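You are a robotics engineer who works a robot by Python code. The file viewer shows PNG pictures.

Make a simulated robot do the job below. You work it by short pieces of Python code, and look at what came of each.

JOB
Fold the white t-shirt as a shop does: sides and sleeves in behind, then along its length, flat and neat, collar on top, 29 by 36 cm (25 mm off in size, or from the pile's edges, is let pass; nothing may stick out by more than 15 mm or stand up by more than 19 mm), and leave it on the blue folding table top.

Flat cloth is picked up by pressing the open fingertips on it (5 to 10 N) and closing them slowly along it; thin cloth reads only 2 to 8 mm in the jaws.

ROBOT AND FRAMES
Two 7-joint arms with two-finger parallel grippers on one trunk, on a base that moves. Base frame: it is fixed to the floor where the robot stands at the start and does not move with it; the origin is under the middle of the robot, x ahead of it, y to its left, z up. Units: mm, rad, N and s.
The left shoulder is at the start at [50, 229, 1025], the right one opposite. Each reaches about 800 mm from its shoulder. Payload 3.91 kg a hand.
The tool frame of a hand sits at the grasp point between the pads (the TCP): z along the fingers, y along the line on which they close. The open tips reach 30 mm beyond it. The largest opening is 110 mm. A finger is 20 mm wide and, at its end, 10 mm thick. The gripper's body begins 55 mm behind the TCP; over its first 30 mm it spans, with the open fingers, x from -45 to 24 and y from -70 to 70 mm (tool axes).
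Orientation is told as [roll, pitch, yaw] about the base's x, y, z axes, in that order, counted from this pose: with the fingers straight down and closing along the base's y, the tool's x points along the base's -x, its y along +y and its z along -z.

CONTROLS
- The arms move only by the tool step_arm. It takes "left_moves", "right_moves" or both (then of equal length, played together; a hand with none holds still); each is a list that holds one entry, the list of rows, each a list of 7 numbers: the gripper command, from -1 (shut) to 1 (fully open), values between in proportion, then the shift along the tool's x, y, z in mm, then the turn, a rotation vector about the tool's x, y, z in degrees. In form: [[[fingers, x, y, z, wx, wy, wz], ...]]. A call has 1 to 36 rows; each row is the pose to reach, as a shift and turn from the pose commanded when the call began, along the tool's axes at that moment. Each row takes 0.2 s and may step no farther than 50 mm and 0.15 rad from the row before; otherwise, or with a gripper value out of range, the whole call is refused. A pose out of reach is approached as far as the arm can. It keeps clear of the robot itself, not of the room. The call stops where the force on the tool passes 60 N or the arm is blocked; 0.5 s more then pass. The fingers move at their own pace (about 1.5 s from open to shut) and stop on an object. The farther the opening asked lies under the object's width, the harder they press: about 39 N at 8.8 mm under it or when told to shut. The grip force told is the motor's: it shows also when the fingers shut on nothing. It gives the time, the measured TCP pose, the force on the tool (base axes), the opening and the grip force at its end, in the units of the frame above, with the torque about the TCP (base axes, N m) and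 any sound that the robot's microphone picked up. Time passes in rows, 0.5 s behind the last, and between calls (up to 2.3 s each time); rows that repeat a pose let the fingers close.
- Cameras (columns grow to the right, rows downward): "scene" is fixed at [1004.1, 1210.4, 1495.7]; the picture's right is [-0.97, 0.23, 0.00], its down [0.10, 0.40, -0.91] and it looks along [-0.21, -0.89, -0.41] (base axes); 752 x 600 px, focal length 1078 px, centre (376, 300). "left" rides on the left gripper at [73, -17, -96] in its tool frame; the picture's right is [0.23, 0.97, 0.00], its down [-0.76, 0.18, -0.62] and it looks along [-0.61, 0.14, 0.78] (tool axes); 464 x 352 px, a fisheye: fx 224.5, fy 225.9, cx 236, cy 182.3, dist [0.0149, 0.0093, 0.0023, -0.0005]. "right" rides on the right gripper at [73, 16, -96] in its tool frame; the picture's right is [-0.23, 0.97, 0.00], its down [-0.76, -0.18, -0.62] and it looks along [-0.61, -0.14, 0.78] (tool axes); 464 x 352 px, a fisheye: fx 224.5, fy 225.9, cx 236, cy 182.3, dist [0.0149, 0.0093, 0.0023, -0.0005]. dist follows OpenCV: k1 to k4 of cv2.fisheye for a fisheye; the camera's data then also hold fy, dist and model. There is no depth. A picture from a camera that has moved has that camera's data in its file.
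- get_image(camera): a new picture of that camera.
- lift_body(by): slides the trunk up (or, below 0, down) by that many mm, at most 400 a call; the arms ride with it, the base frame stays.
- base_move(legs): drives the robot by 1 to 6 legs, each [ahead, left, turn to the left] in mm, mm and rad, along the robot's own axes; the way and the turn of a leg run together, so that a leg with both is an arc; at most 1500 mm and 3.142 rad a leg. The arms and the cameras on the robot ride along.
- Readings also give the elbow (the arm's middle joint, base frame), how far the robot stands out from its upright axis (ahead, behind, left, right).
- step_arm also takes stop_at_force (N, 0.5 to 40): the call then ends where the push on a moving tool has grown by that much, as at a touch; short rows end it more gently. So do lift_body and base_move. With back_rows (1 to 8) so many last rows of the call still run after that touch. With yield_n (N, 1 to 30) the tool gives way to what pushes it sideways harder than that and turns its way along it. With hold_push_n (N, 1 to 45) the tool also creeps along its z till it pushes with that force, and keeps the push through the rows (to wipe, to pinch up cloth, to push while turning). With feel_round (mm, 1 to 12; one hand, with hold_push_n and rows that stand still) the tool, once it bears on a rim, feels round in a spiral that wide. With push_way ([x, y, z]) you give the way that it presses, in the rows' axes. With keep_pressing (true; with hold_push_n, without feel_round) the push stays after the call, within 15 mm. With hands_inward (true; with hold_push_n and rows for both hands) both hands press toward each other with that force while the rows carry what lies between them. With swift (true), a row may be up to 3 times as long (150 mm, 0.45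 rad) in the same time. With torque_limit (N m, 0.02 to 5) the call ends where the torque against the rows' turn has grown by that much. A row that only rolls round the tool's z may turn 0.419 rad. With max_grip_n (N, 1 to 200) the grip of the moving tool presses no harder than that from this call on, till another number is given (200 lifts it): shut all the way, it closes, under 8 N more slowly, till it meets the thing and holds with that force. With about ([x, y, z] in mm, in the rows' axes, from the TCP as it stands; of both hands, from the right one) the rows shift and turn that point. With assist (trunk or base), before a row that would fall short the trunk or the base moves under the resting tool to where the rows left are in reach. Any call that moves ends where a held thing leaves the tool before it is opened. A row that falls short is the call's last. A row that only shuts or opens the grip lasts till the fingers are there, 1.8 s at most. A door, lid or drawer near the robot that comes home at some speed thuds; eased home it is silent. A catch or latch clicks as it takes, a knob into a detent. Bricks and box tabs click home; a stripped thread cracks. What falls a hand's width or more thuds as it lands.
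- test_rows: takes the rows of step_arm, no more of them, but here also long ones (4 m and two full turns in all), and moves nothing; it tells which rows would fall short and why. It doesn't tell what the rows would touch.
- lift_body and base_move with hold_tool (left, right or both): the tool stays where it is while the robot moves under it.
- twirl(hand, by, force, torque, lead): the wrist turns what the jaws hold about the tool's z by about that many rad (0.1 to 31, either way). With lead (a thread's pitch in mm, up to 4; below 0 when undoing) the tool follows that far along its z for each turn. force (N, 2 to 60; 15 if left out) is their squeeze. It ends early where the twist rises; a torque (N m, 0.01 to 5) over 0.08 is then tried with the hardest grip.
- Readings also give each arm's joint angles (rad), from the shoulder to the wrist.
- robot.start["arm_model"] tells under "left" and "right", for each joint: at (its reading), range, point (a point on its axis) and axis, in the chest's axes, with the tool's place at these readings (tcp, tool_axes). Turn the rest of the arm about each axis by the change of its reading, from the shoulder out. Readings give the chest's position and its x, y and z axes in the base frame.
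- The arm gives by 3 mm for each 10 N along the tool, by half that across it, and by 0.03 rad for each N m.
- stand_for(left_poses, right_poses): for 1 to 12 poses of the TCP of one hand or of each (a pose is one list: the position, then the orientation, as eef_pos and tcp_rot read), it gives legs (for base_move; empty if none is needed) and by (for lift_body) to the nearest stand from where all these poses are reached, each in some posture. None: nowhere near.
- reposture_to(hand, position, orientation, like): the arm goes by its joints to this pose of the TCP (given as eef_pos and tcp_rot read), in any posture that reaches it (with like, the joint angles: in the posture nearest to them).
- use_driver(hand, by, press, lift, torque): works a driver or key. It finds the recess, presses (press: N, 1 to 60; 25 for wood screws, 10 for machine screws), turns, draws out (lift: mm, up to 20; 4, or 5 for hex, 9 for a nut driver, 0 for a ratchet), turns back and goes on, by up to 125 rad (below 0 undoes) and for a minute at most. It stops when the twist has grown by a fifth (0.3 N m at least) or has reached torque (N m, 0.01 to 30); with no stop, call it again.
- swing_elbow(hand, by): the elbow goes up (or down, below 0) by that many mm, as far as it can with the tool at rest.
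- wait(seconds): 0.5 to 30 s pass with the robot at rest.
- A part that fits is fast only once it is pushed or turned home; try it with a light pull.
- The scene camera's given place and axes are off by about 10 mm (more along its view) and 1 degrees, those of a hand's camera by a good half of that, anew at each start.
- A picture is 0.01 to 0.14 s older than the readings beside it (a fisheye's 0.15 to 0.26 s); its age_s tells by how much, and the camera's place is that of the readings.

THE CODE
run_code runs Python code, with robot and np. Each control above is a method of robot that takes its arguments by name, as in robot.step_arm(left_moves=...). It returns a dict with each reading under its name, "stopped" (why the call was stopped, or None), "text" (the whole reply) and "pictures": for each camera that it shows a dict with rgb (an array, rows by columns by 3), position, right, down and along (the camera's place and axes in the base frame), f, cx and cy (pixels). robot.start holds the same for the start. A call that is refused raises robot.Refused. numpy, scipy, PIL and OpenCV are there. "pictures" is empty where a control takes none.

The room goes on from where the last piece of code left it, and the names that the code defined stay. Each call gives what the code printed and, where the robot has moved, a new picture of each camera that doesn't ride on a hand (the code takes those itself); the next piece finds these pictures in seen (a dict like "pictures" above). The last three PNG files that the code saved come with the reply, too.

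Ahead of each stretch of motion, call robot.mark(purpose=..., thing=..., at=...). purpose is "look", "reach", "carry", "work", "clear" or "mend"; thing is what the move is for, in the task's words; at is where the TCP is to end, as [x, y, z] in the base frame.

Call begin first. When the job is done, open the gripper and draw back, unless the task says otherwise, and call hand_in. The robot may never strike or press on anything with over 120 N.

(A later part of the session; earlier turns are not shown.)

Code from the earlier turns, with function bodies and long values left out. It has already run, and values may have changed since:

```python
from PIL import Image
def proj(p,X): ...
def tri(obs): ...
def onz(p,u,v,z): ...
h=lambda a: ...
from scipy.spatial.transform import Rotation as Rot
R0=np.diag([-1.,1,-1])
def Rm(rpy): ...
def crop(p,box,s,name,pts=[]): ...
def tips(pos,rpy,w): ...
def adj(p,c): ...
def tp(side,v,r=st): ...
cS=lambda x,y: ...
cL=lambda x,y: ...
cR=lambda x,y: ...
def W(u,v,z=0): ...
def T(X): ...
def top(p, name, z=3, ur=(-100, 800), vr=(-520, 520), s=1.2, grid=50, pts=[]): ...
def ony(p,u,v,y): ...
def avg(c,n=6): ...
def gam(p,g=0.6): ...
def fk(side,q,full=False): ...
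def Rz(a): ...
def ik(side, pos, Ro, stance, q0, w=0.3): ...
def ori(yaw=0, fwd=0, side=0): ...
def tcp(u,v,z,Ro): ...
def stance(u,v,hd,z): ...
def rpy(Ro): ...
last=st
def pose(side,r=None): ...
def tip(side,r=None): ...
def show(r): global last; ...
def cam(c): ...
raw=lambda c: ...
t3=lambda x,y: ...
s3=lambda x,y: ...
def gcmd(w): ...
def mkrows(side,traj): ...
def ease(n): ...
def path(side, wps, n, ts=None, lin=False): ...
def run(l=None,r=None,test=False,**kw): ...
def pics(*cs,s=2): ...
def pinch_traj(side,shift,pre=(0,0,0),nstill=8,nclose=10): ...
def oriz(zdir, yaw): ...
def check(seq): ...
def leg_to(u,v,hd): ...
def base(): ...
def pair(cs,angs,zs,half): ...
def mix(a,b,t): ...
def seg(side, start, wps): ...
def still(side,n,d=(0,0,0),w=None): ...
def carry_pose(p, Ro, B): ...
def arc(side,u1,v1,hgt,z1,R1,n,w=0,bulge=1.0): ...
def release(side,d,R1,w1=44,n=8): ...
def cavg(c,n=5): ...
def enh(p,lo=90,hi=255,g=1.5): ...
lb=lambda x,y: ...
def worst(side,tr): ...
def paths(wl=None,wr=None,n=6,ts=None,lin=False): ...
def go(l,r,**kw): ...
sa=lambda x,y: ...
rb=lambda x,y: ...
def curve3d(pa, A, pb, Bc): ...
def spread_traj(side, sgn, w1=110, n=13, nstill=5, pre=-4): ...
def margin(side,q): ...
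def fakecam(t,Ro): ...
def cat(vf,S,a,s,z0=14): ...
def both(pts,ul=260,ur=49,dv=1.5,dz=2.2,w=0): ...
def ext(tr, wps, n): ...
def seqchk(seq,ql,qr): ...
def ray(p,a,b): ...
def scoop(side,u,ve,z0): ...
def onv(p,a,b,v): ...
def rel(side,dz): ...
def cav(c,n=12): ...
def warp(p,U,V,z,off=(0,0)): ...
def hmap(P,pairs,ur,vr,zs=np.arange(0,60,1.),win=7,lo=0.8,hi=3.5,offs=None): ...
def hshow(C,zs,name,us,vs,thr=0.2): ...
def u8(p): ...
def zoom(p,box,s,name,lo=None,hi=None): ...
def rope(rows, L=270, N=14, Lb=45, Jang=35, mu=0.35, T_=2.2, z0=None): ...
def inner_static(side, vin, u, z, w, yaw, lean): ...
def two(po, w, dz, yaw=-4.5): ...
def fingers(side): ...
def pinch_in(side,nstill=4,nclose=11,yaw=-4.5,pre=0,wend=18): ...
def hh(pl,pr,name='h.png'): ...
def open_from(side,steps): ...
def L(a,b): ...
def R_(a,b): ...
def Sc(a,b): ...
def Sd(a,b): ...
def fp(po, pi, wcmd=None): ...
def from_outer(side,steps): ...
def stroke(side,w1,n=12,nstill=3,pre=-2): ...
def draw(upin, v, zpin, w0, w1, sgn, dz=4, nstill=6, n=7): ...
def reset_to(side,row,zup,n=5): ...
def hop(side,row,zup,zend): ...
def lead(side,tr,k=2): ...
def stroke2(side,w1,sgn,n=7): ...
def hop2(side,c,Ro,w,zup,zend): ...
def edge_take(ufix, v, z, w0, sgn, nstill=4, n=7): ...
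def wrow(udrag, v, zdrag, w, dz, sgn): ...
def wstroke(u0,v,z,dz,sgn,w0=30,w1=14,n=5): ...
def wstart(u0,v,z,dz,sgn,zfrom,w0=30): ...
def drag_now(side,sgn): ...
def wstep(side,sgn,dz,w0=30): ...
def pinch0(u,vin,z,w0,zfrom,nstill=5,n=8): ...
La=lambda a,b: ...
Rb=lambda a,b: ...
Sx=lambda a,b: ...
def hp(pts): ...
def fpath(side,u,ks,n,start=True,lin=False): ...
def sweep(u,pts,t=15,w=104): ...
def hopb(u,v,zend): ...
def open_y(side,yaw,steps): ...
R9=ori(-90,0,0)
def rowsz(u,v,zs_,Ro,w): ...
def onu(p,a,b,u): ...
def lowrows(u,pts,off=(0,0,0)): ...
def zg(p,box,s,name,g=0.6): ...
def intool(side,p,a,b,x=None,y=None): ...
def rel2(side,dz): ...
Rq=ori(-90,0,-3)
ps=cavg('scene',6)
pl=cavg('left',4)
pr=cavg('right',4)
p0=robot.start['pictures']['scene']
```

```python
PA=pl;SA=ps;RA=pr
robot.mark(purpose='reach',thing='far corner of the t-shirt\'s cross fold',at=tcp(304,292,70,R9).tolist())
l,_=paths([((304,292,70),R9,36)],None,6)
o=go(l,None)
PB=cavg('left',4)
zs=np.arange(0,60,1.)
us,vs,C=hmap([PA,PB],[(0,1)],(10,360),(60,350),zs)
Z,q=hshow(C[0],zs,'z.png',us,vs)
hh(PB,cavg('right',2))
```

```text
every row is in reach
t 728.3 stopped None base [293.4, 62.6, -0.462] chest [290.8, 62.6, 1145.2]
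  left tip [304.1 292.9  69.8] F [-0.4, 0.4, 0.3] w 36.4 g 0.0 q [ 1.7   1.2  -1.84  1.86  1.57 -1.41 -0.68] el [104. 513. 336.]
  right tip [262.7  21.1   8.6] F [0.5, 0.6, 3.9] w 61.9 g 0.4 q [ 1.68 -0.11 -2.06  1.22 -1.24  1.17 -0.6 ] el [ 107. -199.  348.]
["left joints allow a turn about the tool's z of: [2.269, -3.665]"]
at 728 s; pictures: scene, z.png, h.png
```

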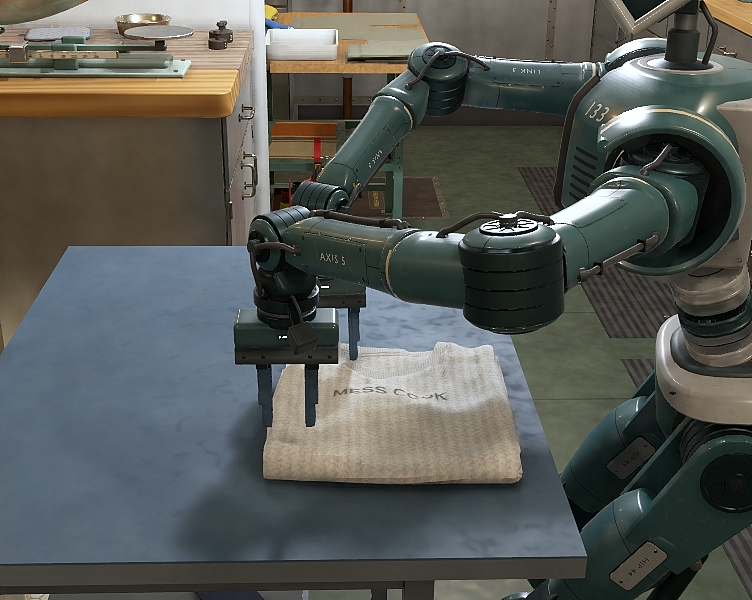

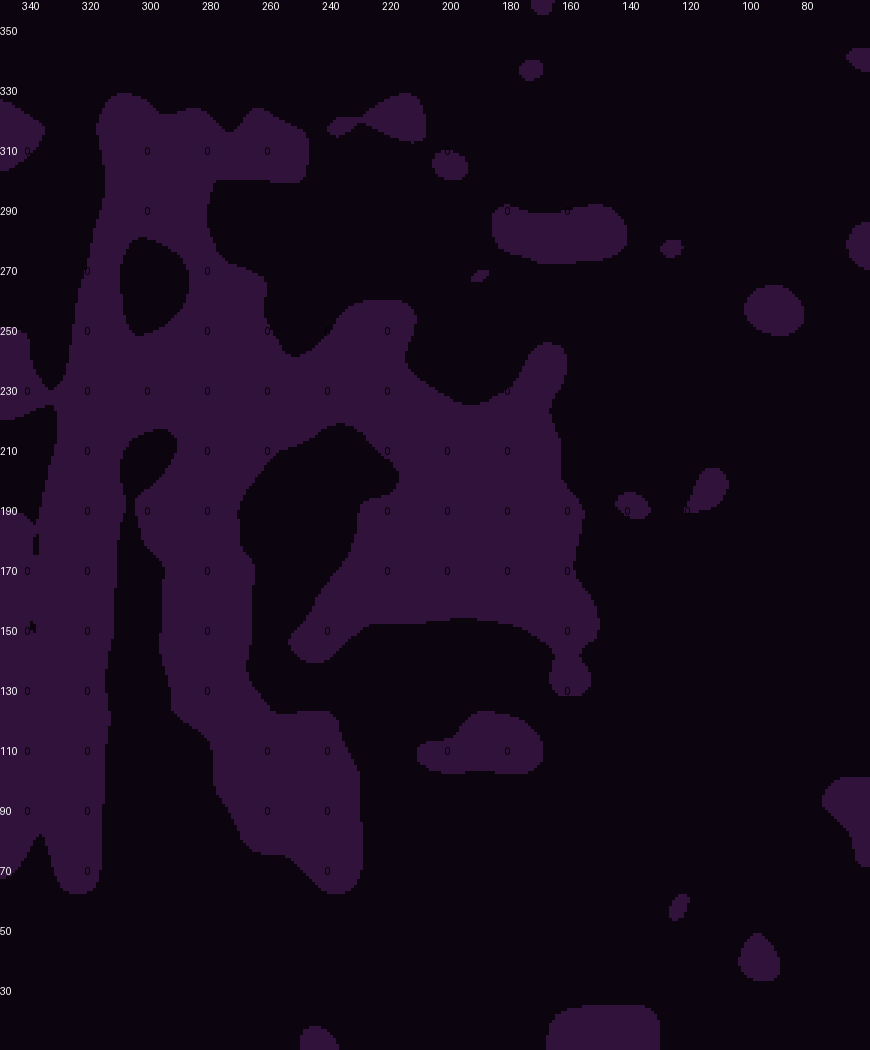

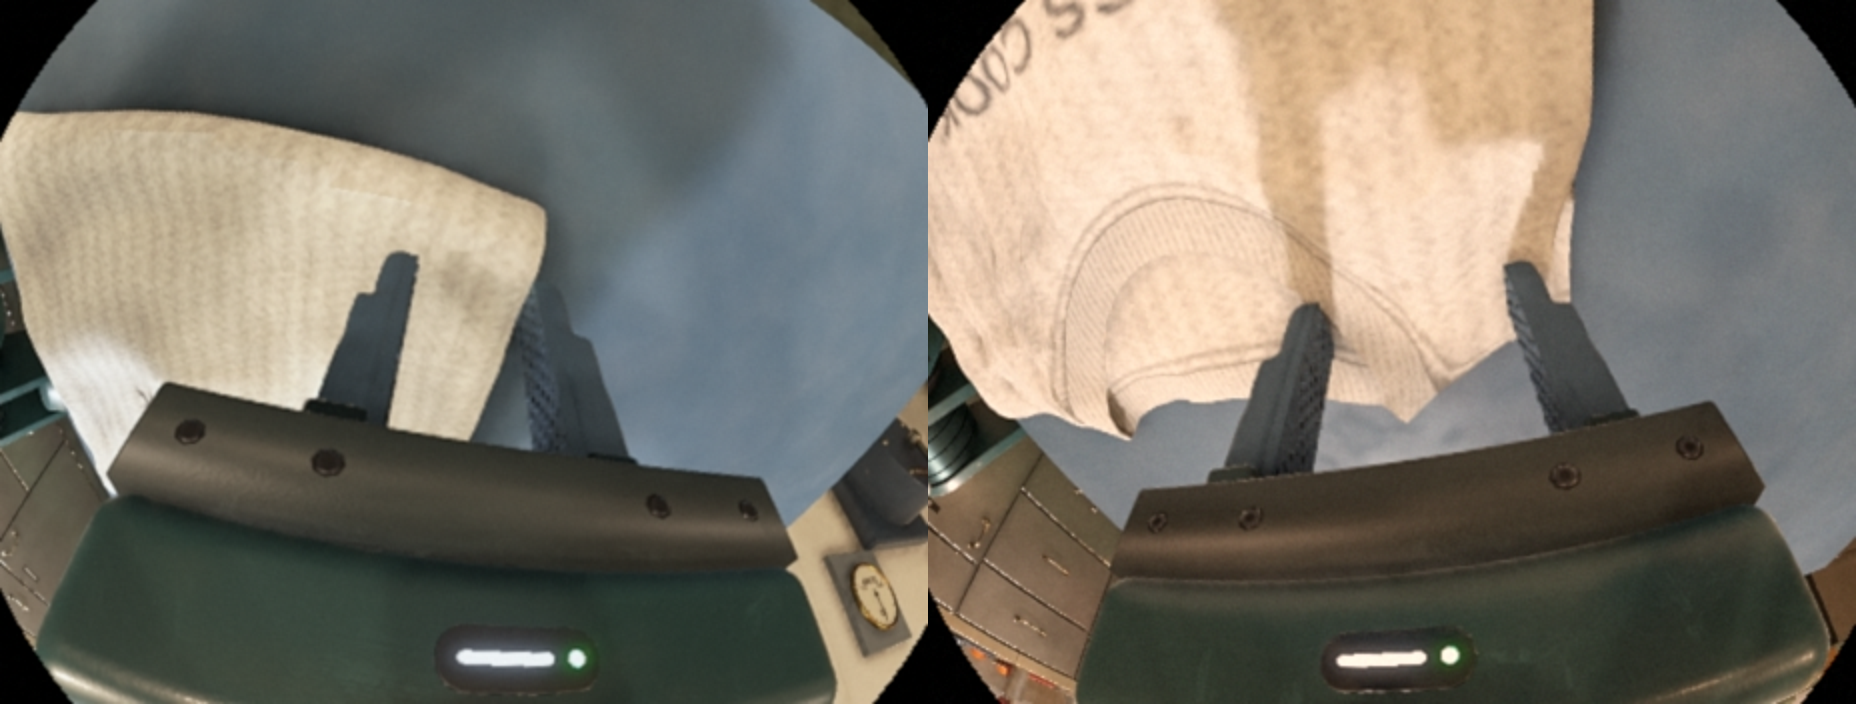

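```python
print(C.shape, tip('left'), tip('right'))
Z,q=hshow(C[:,0],zs,'z.png',us,vs)
SB=cavg('scene',5)
zoom(SB,(240,320,550,500),5,'s.png')
top(PB,'tl.png',z=25,ur=(100,380),vr=(120,380),s=3,grid=20)
```

```text
(60, 1, 350, 290) [304.129 292.94   69.8  ] [262.681  21.084   8.63 ]
at 728 s; pictures: z.png, s.png, tl.png
```

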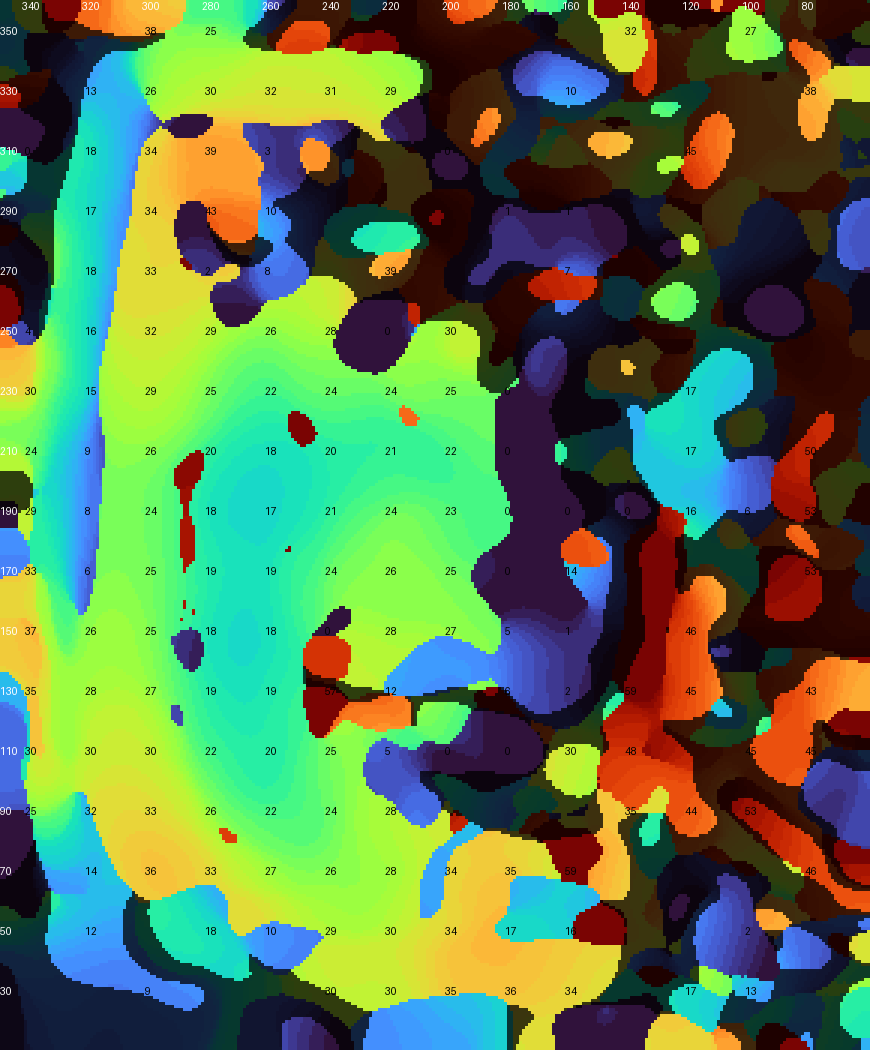

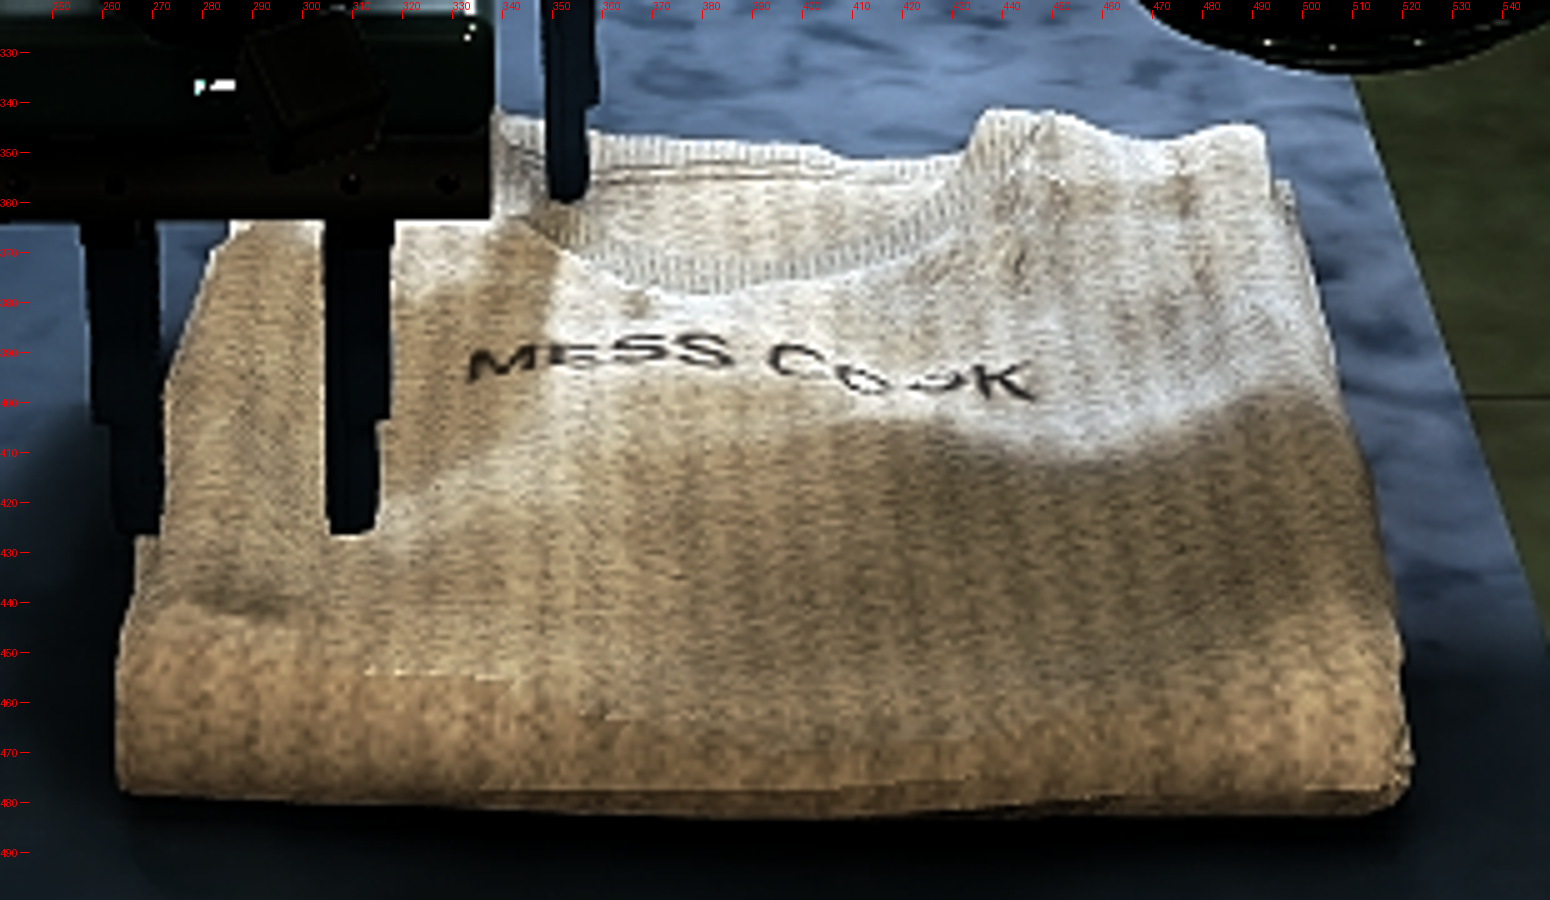

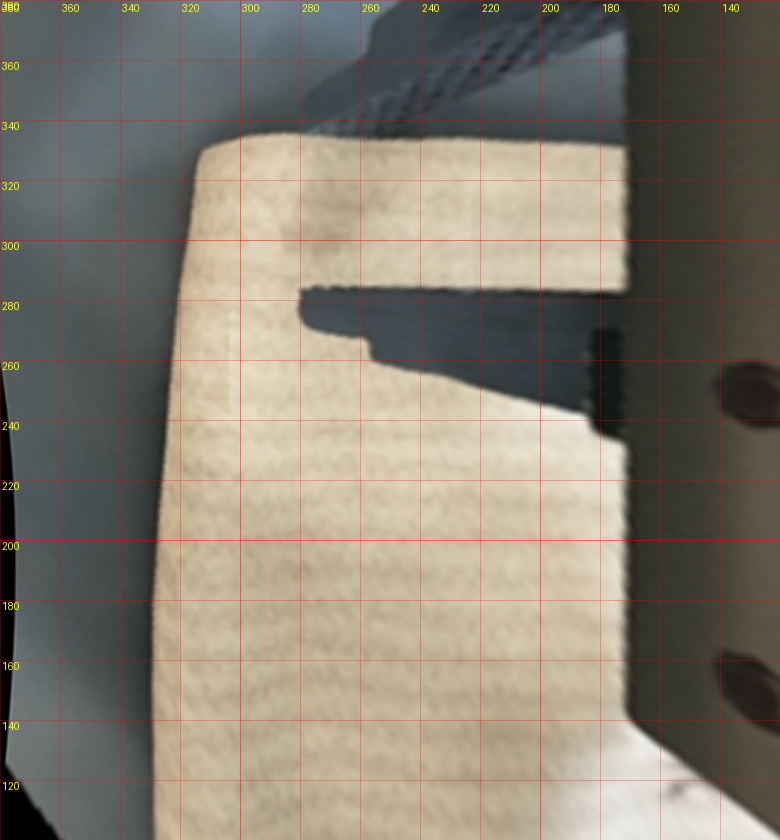

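```python
robot.mark(purpose='work',thing='press the far corner of the t-shirt\'s cross fold flat',at=tcp(298,294,12,R9).tolist())
l=[((301,290,60),R9,36),((298,288,48),R9,36),((298,288,39),R9,36),((298,289.5,31),R9,36),((298,291,24),R9,36),((298,292.5,18),R9,36),((298,293.5,14),R9,36),((298,294,12),R9,36)]
o=go(l,None)
PC=cavg('left',3);hh(PC,cavg('right',2))
top(PC,'tl.png',z=15,ur=(160,380),vr=(200,380),s=4,grid=20)
```

```text
every row is in reach
t 730.2 stopped None base [293.4, 62.6, -0.462] chest [290.8, 62.4, 1145.2]
  left tip [298.6 292.6  13.4] F [-0.5, -0.8, 3.0] w 36.4 g 0.1 q [ 1.57  1.18 -1.87  1.84  1.48 -1.28 -0.64] el [109. 509. 320.]
  right tip [262.7  21.1   8.6] F [0.5, 1.2, 4.0] w 61.9 g 0.1 q [ 1.68 -0.11 -2.06  1.22 -1.24  1.17 -0.6 ] el [ 107. -199.  348.]
["left joints allow a turn about the tool's z of: [2.269, -3.665]"]
at 730 s; pictures: scene, h.png, tl.png
```

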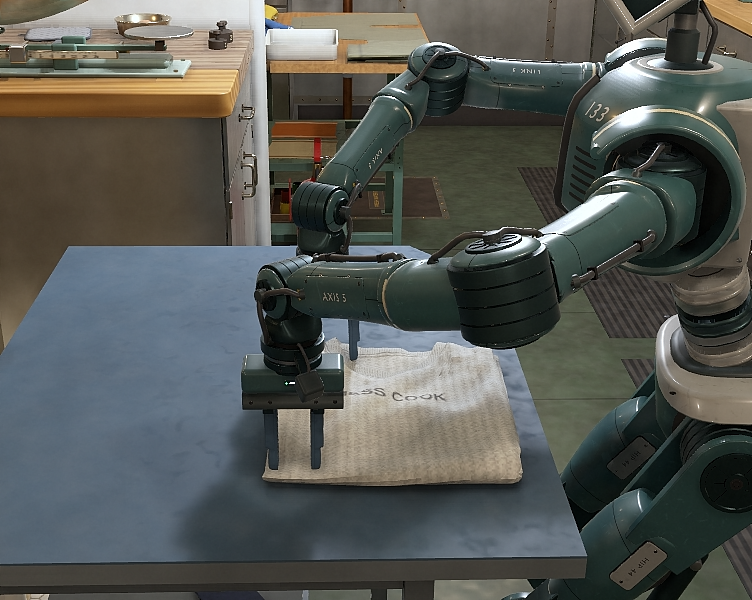

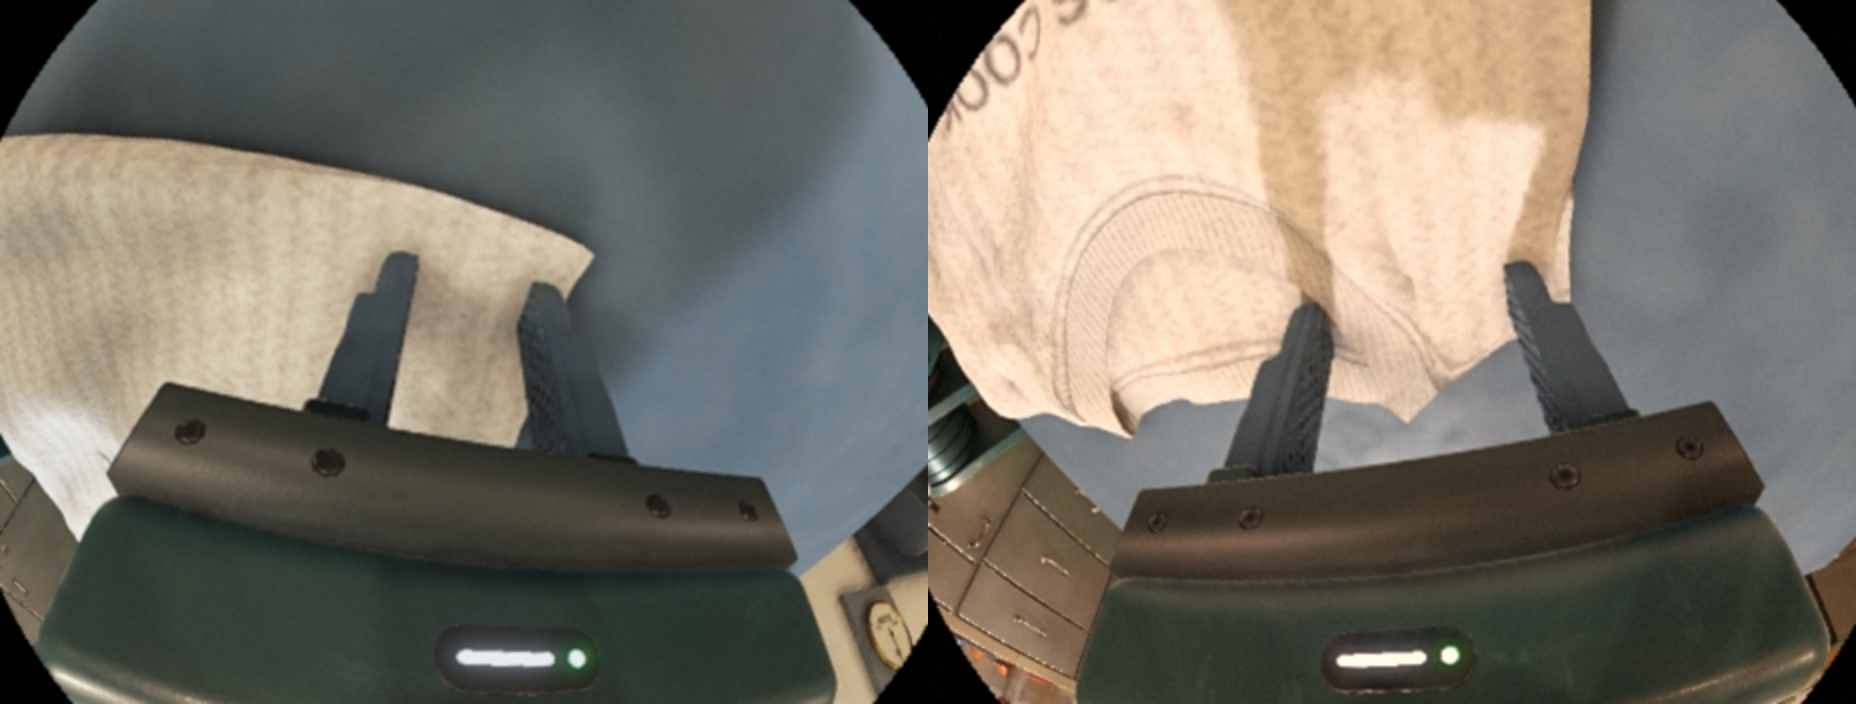

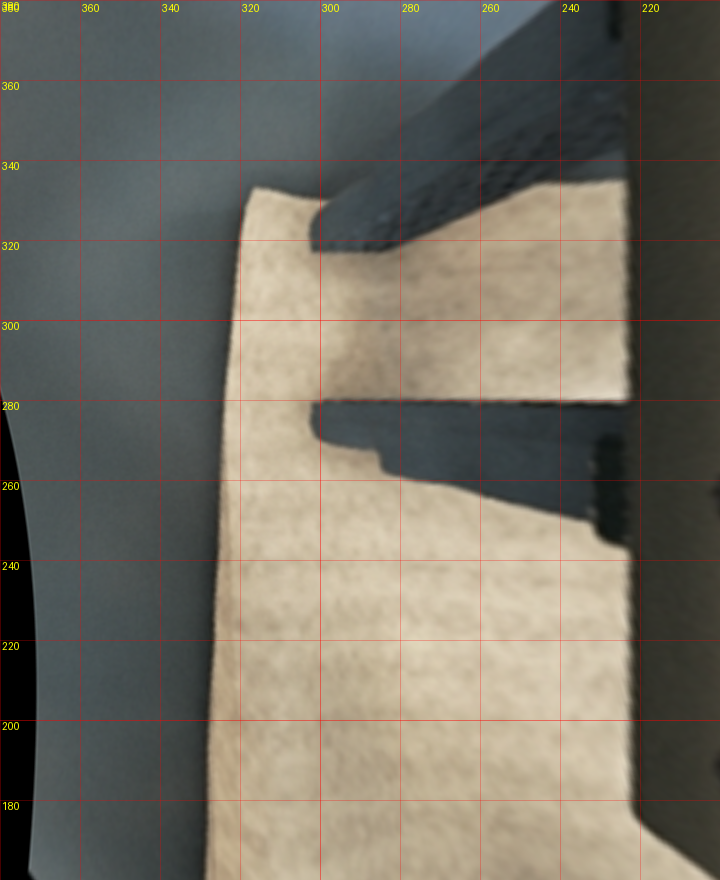

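```python
robot.mark(purpose='reach',thing='near shoulder of the t-shirt',at=tcp(76,22,58,R9).tolist())
_,r=paths(None,[((263,21,42),Rq,62),((190,22,66),R9,54),((76,22,58),R9,44)],10)
l=[((298,294,z),R9,36) for z in [11,10,9.5]]+[((298,294,9.5),R9,36)]*(len(r)-3)
o=go(l,r)
RB=cavg('right',4);hh(cavg('left',2),RB)
SC=cavg('scene',5);zoom(SC,(240,320,550,500),5,'s.png')
top(RB,'tr.png',z=20,ur=(0,360),vr=(-60,160),s=3,grid=20)
```

```text
every row is in reach
t 732.8 stopped None base [293.4, 62.6, -0.462] chest [290.6, 62.3, 1143.3]
  left tip [298.  294.   11.8] F [0.0, -1.3, 6.5] w 36.4 g 0.0 q [ 1.61  1.18 -1.91  1.84  1.5  -1.27 -0.66] el [109. 509. 322.]
  right tip [75.1 22.1 57.7] F [-0.2, 0.8, -0.6] w 43.4 g 0.0 q [ 1.98  0.02 -2.04  2.08 -1.38  0.99  0.09] el [  80. -232.  439.]
["left joints allow a turn about the tool's z of: [2.269, -3.665]", "right joints allow a turn about the tool's z of: [3.316, -2.967]"]
at 733 s; pictures: scene, h.png, s.png, tr.png
```

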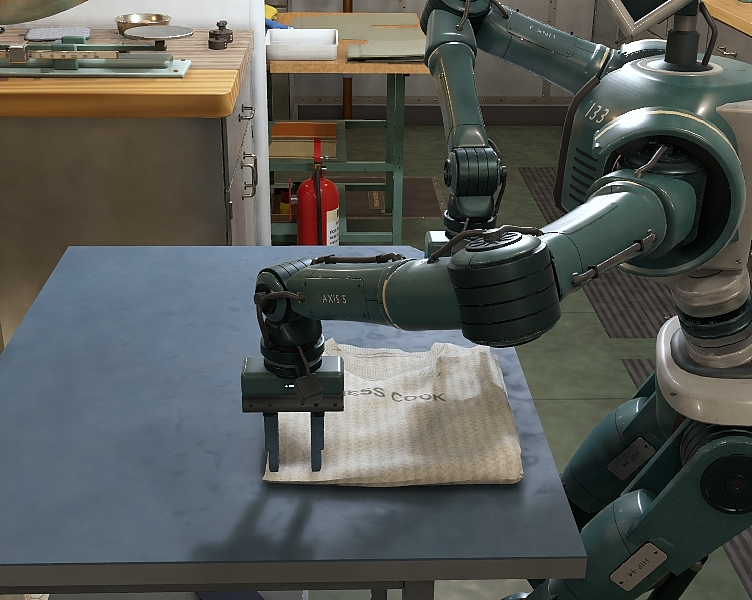

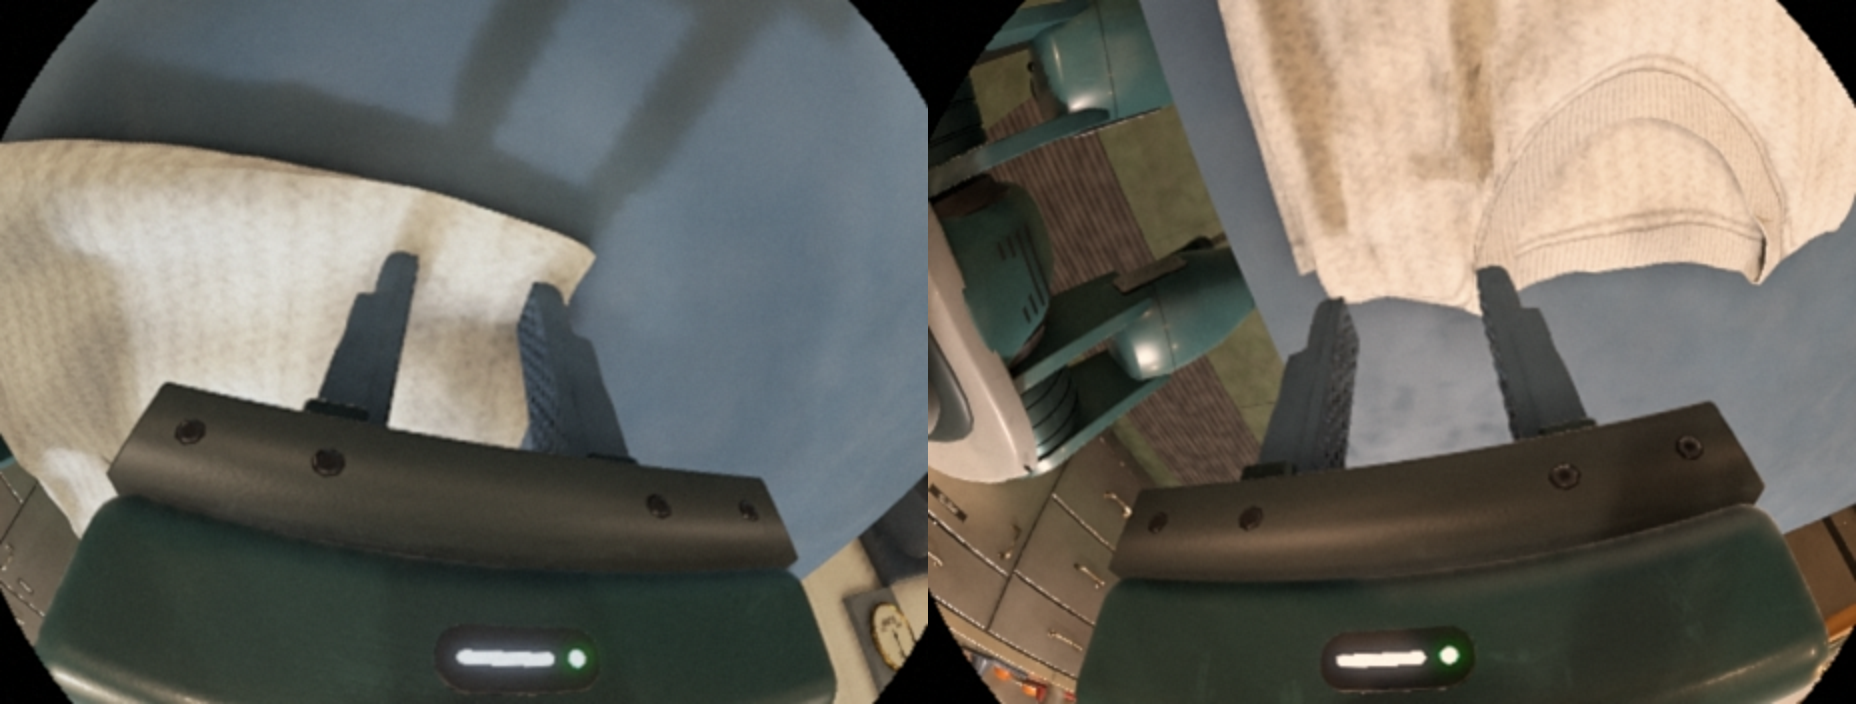

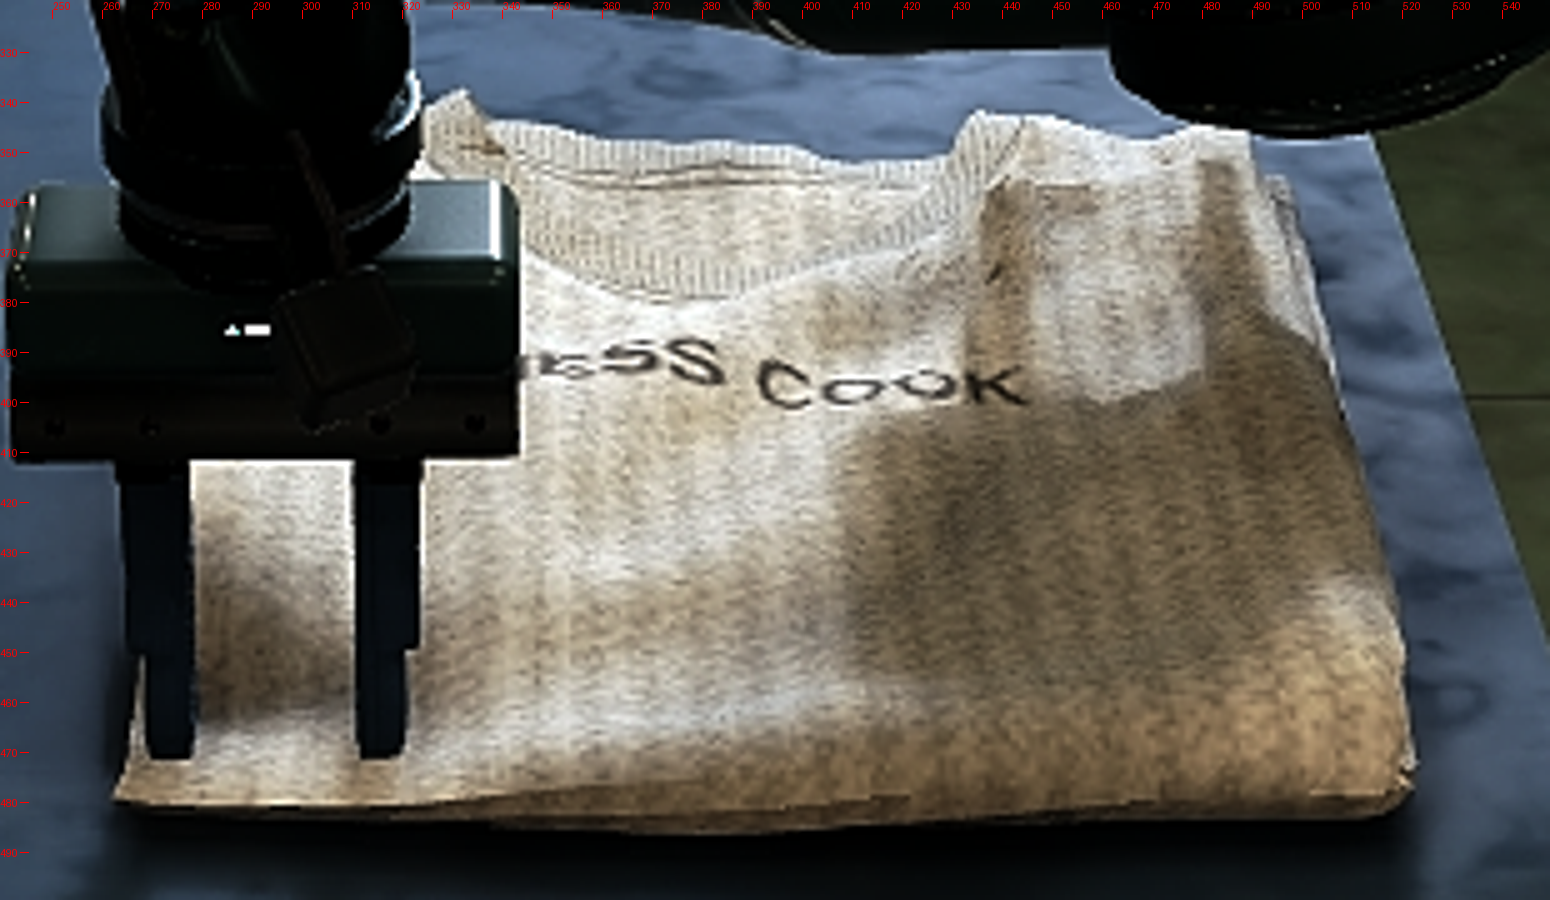

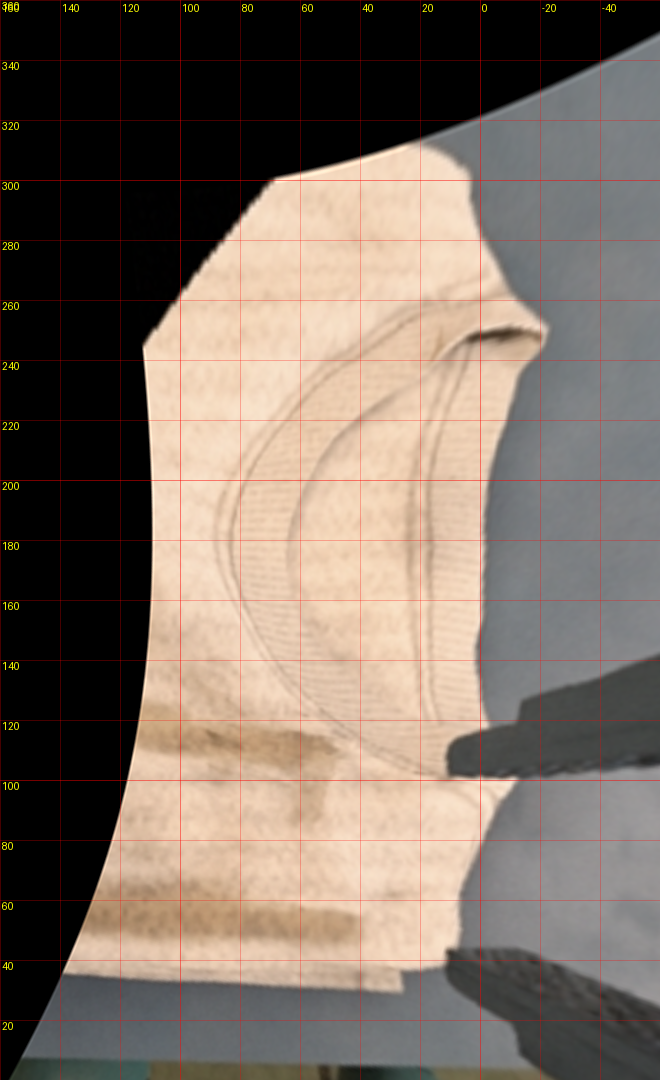

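```python
robot.mark(purpose='reach',thing='near corner of the t-shirt\'s cross fold, the other hand holding the shoulder',at=tcp(76,303,58,R9).tolist())
l,_=paths([((298,294,46),R9,36),((200,298,68),R9,36),((76,303,58),R9,36)],None,11)
n=len(l);zz=[52,44,36,29,23,18,14,11,9,7.5,7]+[7]*10
r=[((76,v_,z),R9,44) for z,v_ in zip(zz[:n],[21,20,19,18.5,18,17.5,17,17,17,17,17]+[17]*10)]
o=go(l,r)
PD=cavg('left',4);RC=cavg('right',3);hh(PD,RC)
SC=cavg('scene',5);zoom(SC,(240,320,550,500),5,'s.png')
top(PD,'tl.png',z=20,ur=(0,360),vr=(160,380),s=3,grid=20)
```

```text
left hand would fall short: row 9, 10, 11 (row 9: joint 4 at its end (1 is at the shoulder); short by 23.0 mm and 0.0 rad; the last pose is in reach with the trunk moved by 100.0 mm; with assist the robot looks for a place from which the rows are in reach)
Traceback (most recent call last):
  File "code258", line 5, in <module>
    o=go(l,r)
  File "code42", line 14, in go
    if 'every row' not in o['text']: raise RuntimeError('not in reach')
                                     ^^^^^^^^^^^^^^^^^^^^^^^^^^^^^^^^^^
RuntimeError: not in reach
at 733 s; pictures: scene
```

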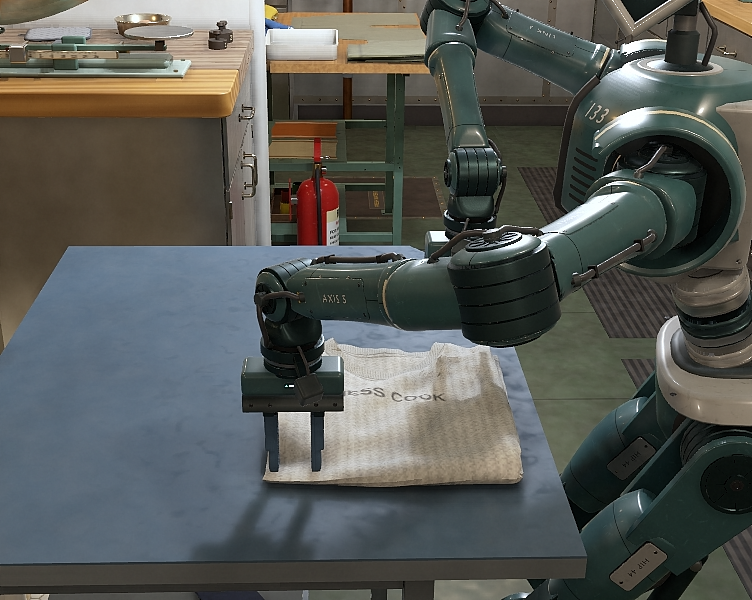

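```python
def PP(u,v,z,Ro):
    e=Rot.from_matrix(Ro@R0.T).as_euler('xyz');return [*map(float,tcp(u,v,z,Ro)),*map(float,e)]
o=robot.stand_for(left_poses=[PP(76,303,10,R9),PP(76,303,60,R9),PP(60,190,50,R9),PP(310,230,10,R9),PP(310,130,10,R9)],right_poses=[PP(76,17,7,R9),PP(76,17,60,R9)])
print(o['text'])
```

```text
legs: [[0.0, -75.0, 0.0]]
by: 100.0
at 733 s; pictures: scene
```

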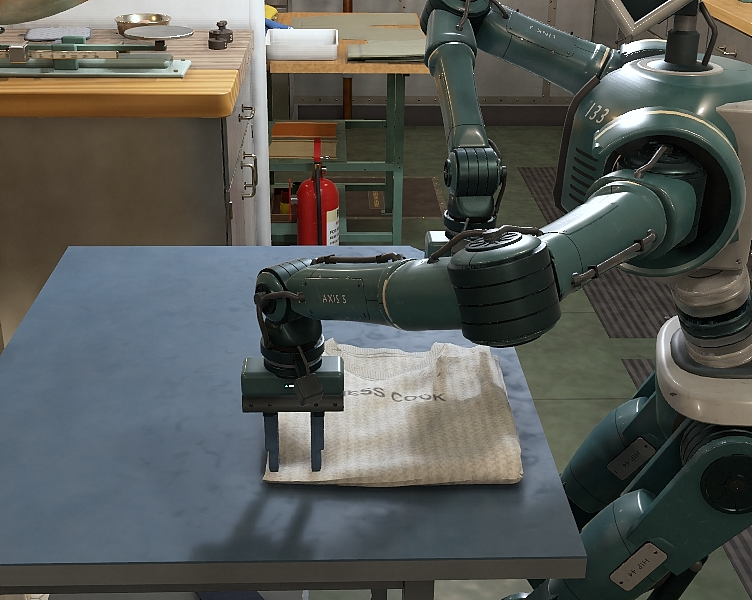

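```python
ql0=np.array(last['left_joint angles']);qr0=np.array(last['right_joint angles'])
for st in [(-193,61,-14,1145),(-275,61,-14,1145),(-290,61,-14,1145),(-290,61,-5,1145)]:
    B=stance(*st);print(st);ql=ql0.copy();qr=qr0.copy()
    for p_ in [(298,294,60),(315,150,10),(200,300,60),(76,303,60),(76,303,10),(60,190,50),(60,190,10)]:
        ql,e,el=ik('left',tcp(*p_,R9),R9,B,ql);print('  L',p_,ql.round(2),round(e,1),T(el).round())
    for p_ in [(76,20,58),(76,17,7),(250,0,10)]:
        qr,e,el=ik('right',tcp(*p_,R9),R9,B,qr);print('  R',p_,qr.round(2),round(e,1),T(el).round())
print([j['range'] for j in robot.start['arm_model']['left']['joints']] if 'joints' in robot.start['arm_model']['left'] else robot.start['arm_model']['left'].keys())
```

```text
(-193, 61, -14, 1145)
  L (298, 294, 60) [ 1.7   1.21 -1.87  1.89  1.56 -1.39 -0.66] 0.0 [102. 516. 335.]
  L (315, 150, 10) [ 1.56  0.77 -1.85  1.7   1.52 -1.28 -0.38] 0.0 [189. 409. 316.]
  L (200, 300, 60) [ 1.64  1.44 -1.82  2.27  1.46 -1.43 -0.49] 0.0 [ 43. 552. 324.]
  L (76, 303, 60) [ 1.64  1.62 -1.9   2.46  1.53 -1.46 -0.49] 48.7 [ -9. 571. 319.]
  L (76, 303, 10) [ 1.4   1.58 -1.91  2.46  1.29 -1.28 -0.41] 36.1 [  1. 568. 316.]
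  L (60, 190, 50) [ 1.44  0.94 -1.74  2.46  1.46 -1.51  0.2 ] 45.8 [159. 455. 296.]
  L (60, 190, 10) [ 1.26  0.96 -1.74  2.46  1.23 -1.48  0.21] 35.1 [148. 462. 261.]
  R (76, 20, 58) [ 1.98  0.02 -2.04  2.09 -1.4   0.98  0.1 ] 0.0 [  82. -233.  441.]
  R (76, 17, 7) [ 1.89 -0.03 -2.15  2.06 -1.54  0.91  0.16] 0.0 [  95. -221.  410.]
  R (250, 0, 10) [ 1.71 -0.01 -2.07  1.41 -1.33  1.11 -0.5 ] 0.0 [ 104. -229.  359.]
(-275, 61, -14, 1145)
  L (298, 294, 60) [ 1.66  1.02 -1.84  1.51  1.63 -1.38 -0.85] 0.0 [ 64. 474. 336.]
  L (315, 150, 10) [ 1.54  0.62 -1.83  1.3   1.62 -1.29 -0.65] 0.0 [124. 367. 311.]
  L (200, 300, 60) [ 1.66  1.27 -1.82  1.95  1.53 -1.41 -0.64] 0.0 [  7. 525. 330.]
  L (76, 303, 60) [ 1.64  1.54 -1.84  2.42  1.43 -1.44 -0.44] 0.0 [-67. 564. 322.]
  L (76, 303, 10) [ 1.53  1.49 -1.93  2.37  1.27 -1.3  -0.41] 0.0 [-55. 559. 316.]
  L (60, 190, 50) [ 1.59  1.07 -1.83  2.43  1.39 -1.41  0.04] 0.0 [ 53. 486. 323.]
  L (60, 190, 10) [ 1.5   1.05 -1.89  2.38  1.26 -1.34  0.06] 0.0 [ 57. 481. 306.]
  R (76, 20, 58) [ 1.9   0.03 -2.04  1.81 -1.31  1.07 -0.19] 0.0 [   7. -237.  418.]
  R (76, 17, 7) [ 1.81 -0.   -2.13  1.77 -1.41  0.99 -0.16] 0.0 [  17. -229.  389.]
  R (250, 0, 10) [ 1.59 -0.16 -2.02  0.89 -1.25  1.23 -0.82] 0.0 [  29. -181.  323.]
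(-290, 61, -14, 1145)
  L (298, 294, 60) [ 1.65  0.98 -1.84  1.43  1.64 -1.38 -0.89] 0.0 [ 57. 465. 335.]
  L (315, 150, 10) [ 1.53  0.59 -1.83  1.21  1.64 -1.3  -0.71] 0.0 [112. 357. 309.]
  L (200, 300, 60) [ 1.66  1.23 -1.82  1.89  1.55 -1.4  -0.67] 0.0 [  1. 519. 330.]
  L (76, 303, 60) [ 1.65  1.51 -1.83  2.37  1.44 -1.44 -0.46] 0.0 [-73. 560. 323.]
  L (76, 303, 10) [ 1.54  1.46 -1.92  2.32  1.3  -1.3  -0.43] 0.0 [-62. 556. 317.]
  L (60, 190, 50) [ 1.59  1.07 -1.83  2.38  1.41 -1.4  -0.  ] 0.0 [ 39. 485. 324.]
  L (60, 190, 10) [ 1.5   1.04 -1.89  2.34  1.28 -1.33  0.01] 0.0 [ 43. 480. 307.]
  R (76, 20, 58) [ 1.89  0.03 -2.04  1.75 -1.3   1.09 -0.24] 0.0 [  -6. -236.  413.]
  R (76, 17, 7) [ 1.8  -0.01 -2.12  1.71 -1.39  1.01 -0.21] 0.0 [   3. -229.  384.]
  R (250, 0, 10) [ 1.56 -0.21 -2.01  0.76 -1.25  1.27 -0.89] 0.0 [  13. -166.  314.]
(-290, 61, -5, 1145)
  L (298, 294, 60) [ 1.61  0.7  -1.8   1.24  1.67 -1.39 -0.96] 0.0 [ 44. 447. 331.]
  L (315, 150, 10) [ 1.5   0.3  -1.8   0.96  1.66 -1.33 -0.83] 0.0 [ 86. 332. 299.]
  L (200, 300, 60) [ 1.64  0.96 -1.81  1.74  1.58 -1.39 -0.71] 0.0 [ -7. 511. 335.]
  L (76, 303, 60) [ 1.66  1.23 -1.84  2.25  1.48 -1.41 -0.46] 0.0 [-74. 559. 330.]
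  L (76, 303, 10) [ 1.55  1.2  -1.9   2.2   1.35 -1.29 -0.45] 0.0 [-65. 554. 316.]
  L (60, 190, 50) [ 1.6   0.84 -1.81  2.24  1.45 -1.39 -0.07] 0.0 [ 19. 482. 327.]
  L (60, 190, 10) [ 1.52  0.82 -1.87  2.21  1.34 -1.33 -0.06] 0.0 [ 22. 478. 307.]
  R (76, 20, 58) [ 1.94  0.18 -2.1   1.89 -1.33  1.04 -0.12] 0.0 [  26. -237.  426.]
  R (76, 17, 7) [ 1.84  0.15 -2.18  1.86 -1.44  0.96 -0.08] 0.0 [  37. -228.  397.]
  R (250, 0, 10) [ 1.64  0.05 -2.06  1.06 -1.25  1.19 -0.73] 0.0 [  49. -197.  337.]
dict_keys(['at', 'range', 'point', 'axis', 'slides', 'tcp', 'tool_axes'])
at 733 s; pictures: none, as the robot has not moved
```

```python
robot.mark(purpose='reach',thing='near corner of the t-shirt\'s cross fold',at=tcp(76,303,58,R9).tolist())
l,_=paths([((298,294,50),R9,36),((280,280,125),R9,36)],None,6)
o=go(l,None)
PE=cavg('left',5)
o=robot.base_move(legs=[leg_to(-285,61,-14)],hold_tool='right');show(o)
PF=cavg('left',5)
zs=np.arange(8,48,1.)
us,vs,C=hmap([PE,PF],[(0,1)],(10,360),(90,350),zs)
Z,q=hshow(C[:,0],zs,'z.png',us,vs)
hh(PE,PF)
SC=cavg('scene',5);zoom(SC,(240,320,550,500),5,'s.png')
```

```text
every row is in reach
t 734.8 stopped None base [293.4, 62.6, -0.462] chest [291.1, 62.5, 1143.3]
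  left tip [279.9 280.7 122. ] F [-0.1, 0.4, -0.1] w 36.4 g 0.0 q [ 1.78  1.23 -1.76  1.96  1.64 -1.56 -0.59] el [ 97. 517. 345.]
  right tip [75.9 22.3 57.8] F [-0.3, 0.8, -0.6] w 43.4 g 0.1 q [ 1.98  0.02 -2.04  2.08 -1.38  0.99  0.09] el [  80. -232.  439.]
["left joints allow a turn about the tool's z of: [2.269, -3.491]"]
t 737.4 stopped None base [201.4, 83.2, -0.462] chest [201.5, 82.2, 1143.3]
  left tip [187.7 281.2 121.5] F [-0.2, 0.6, -0.1] w 36.4 g 0.1 q [ 1.78  1.23 -1.76  1.96  1.64 -1.56 -0.59] el [  3. 517. 345.]
  right tip [75.6 22.8 58. ] F [-0.4, 1.1, -0.3] w 43.4 g 0.1 q [ 1.89  0.02 -2.03  1.75 -1.3   1.09 -0.23] el [  -2. -234.  412.]
at 737 s; pictures: scene, z.png, h.png, s.png
```

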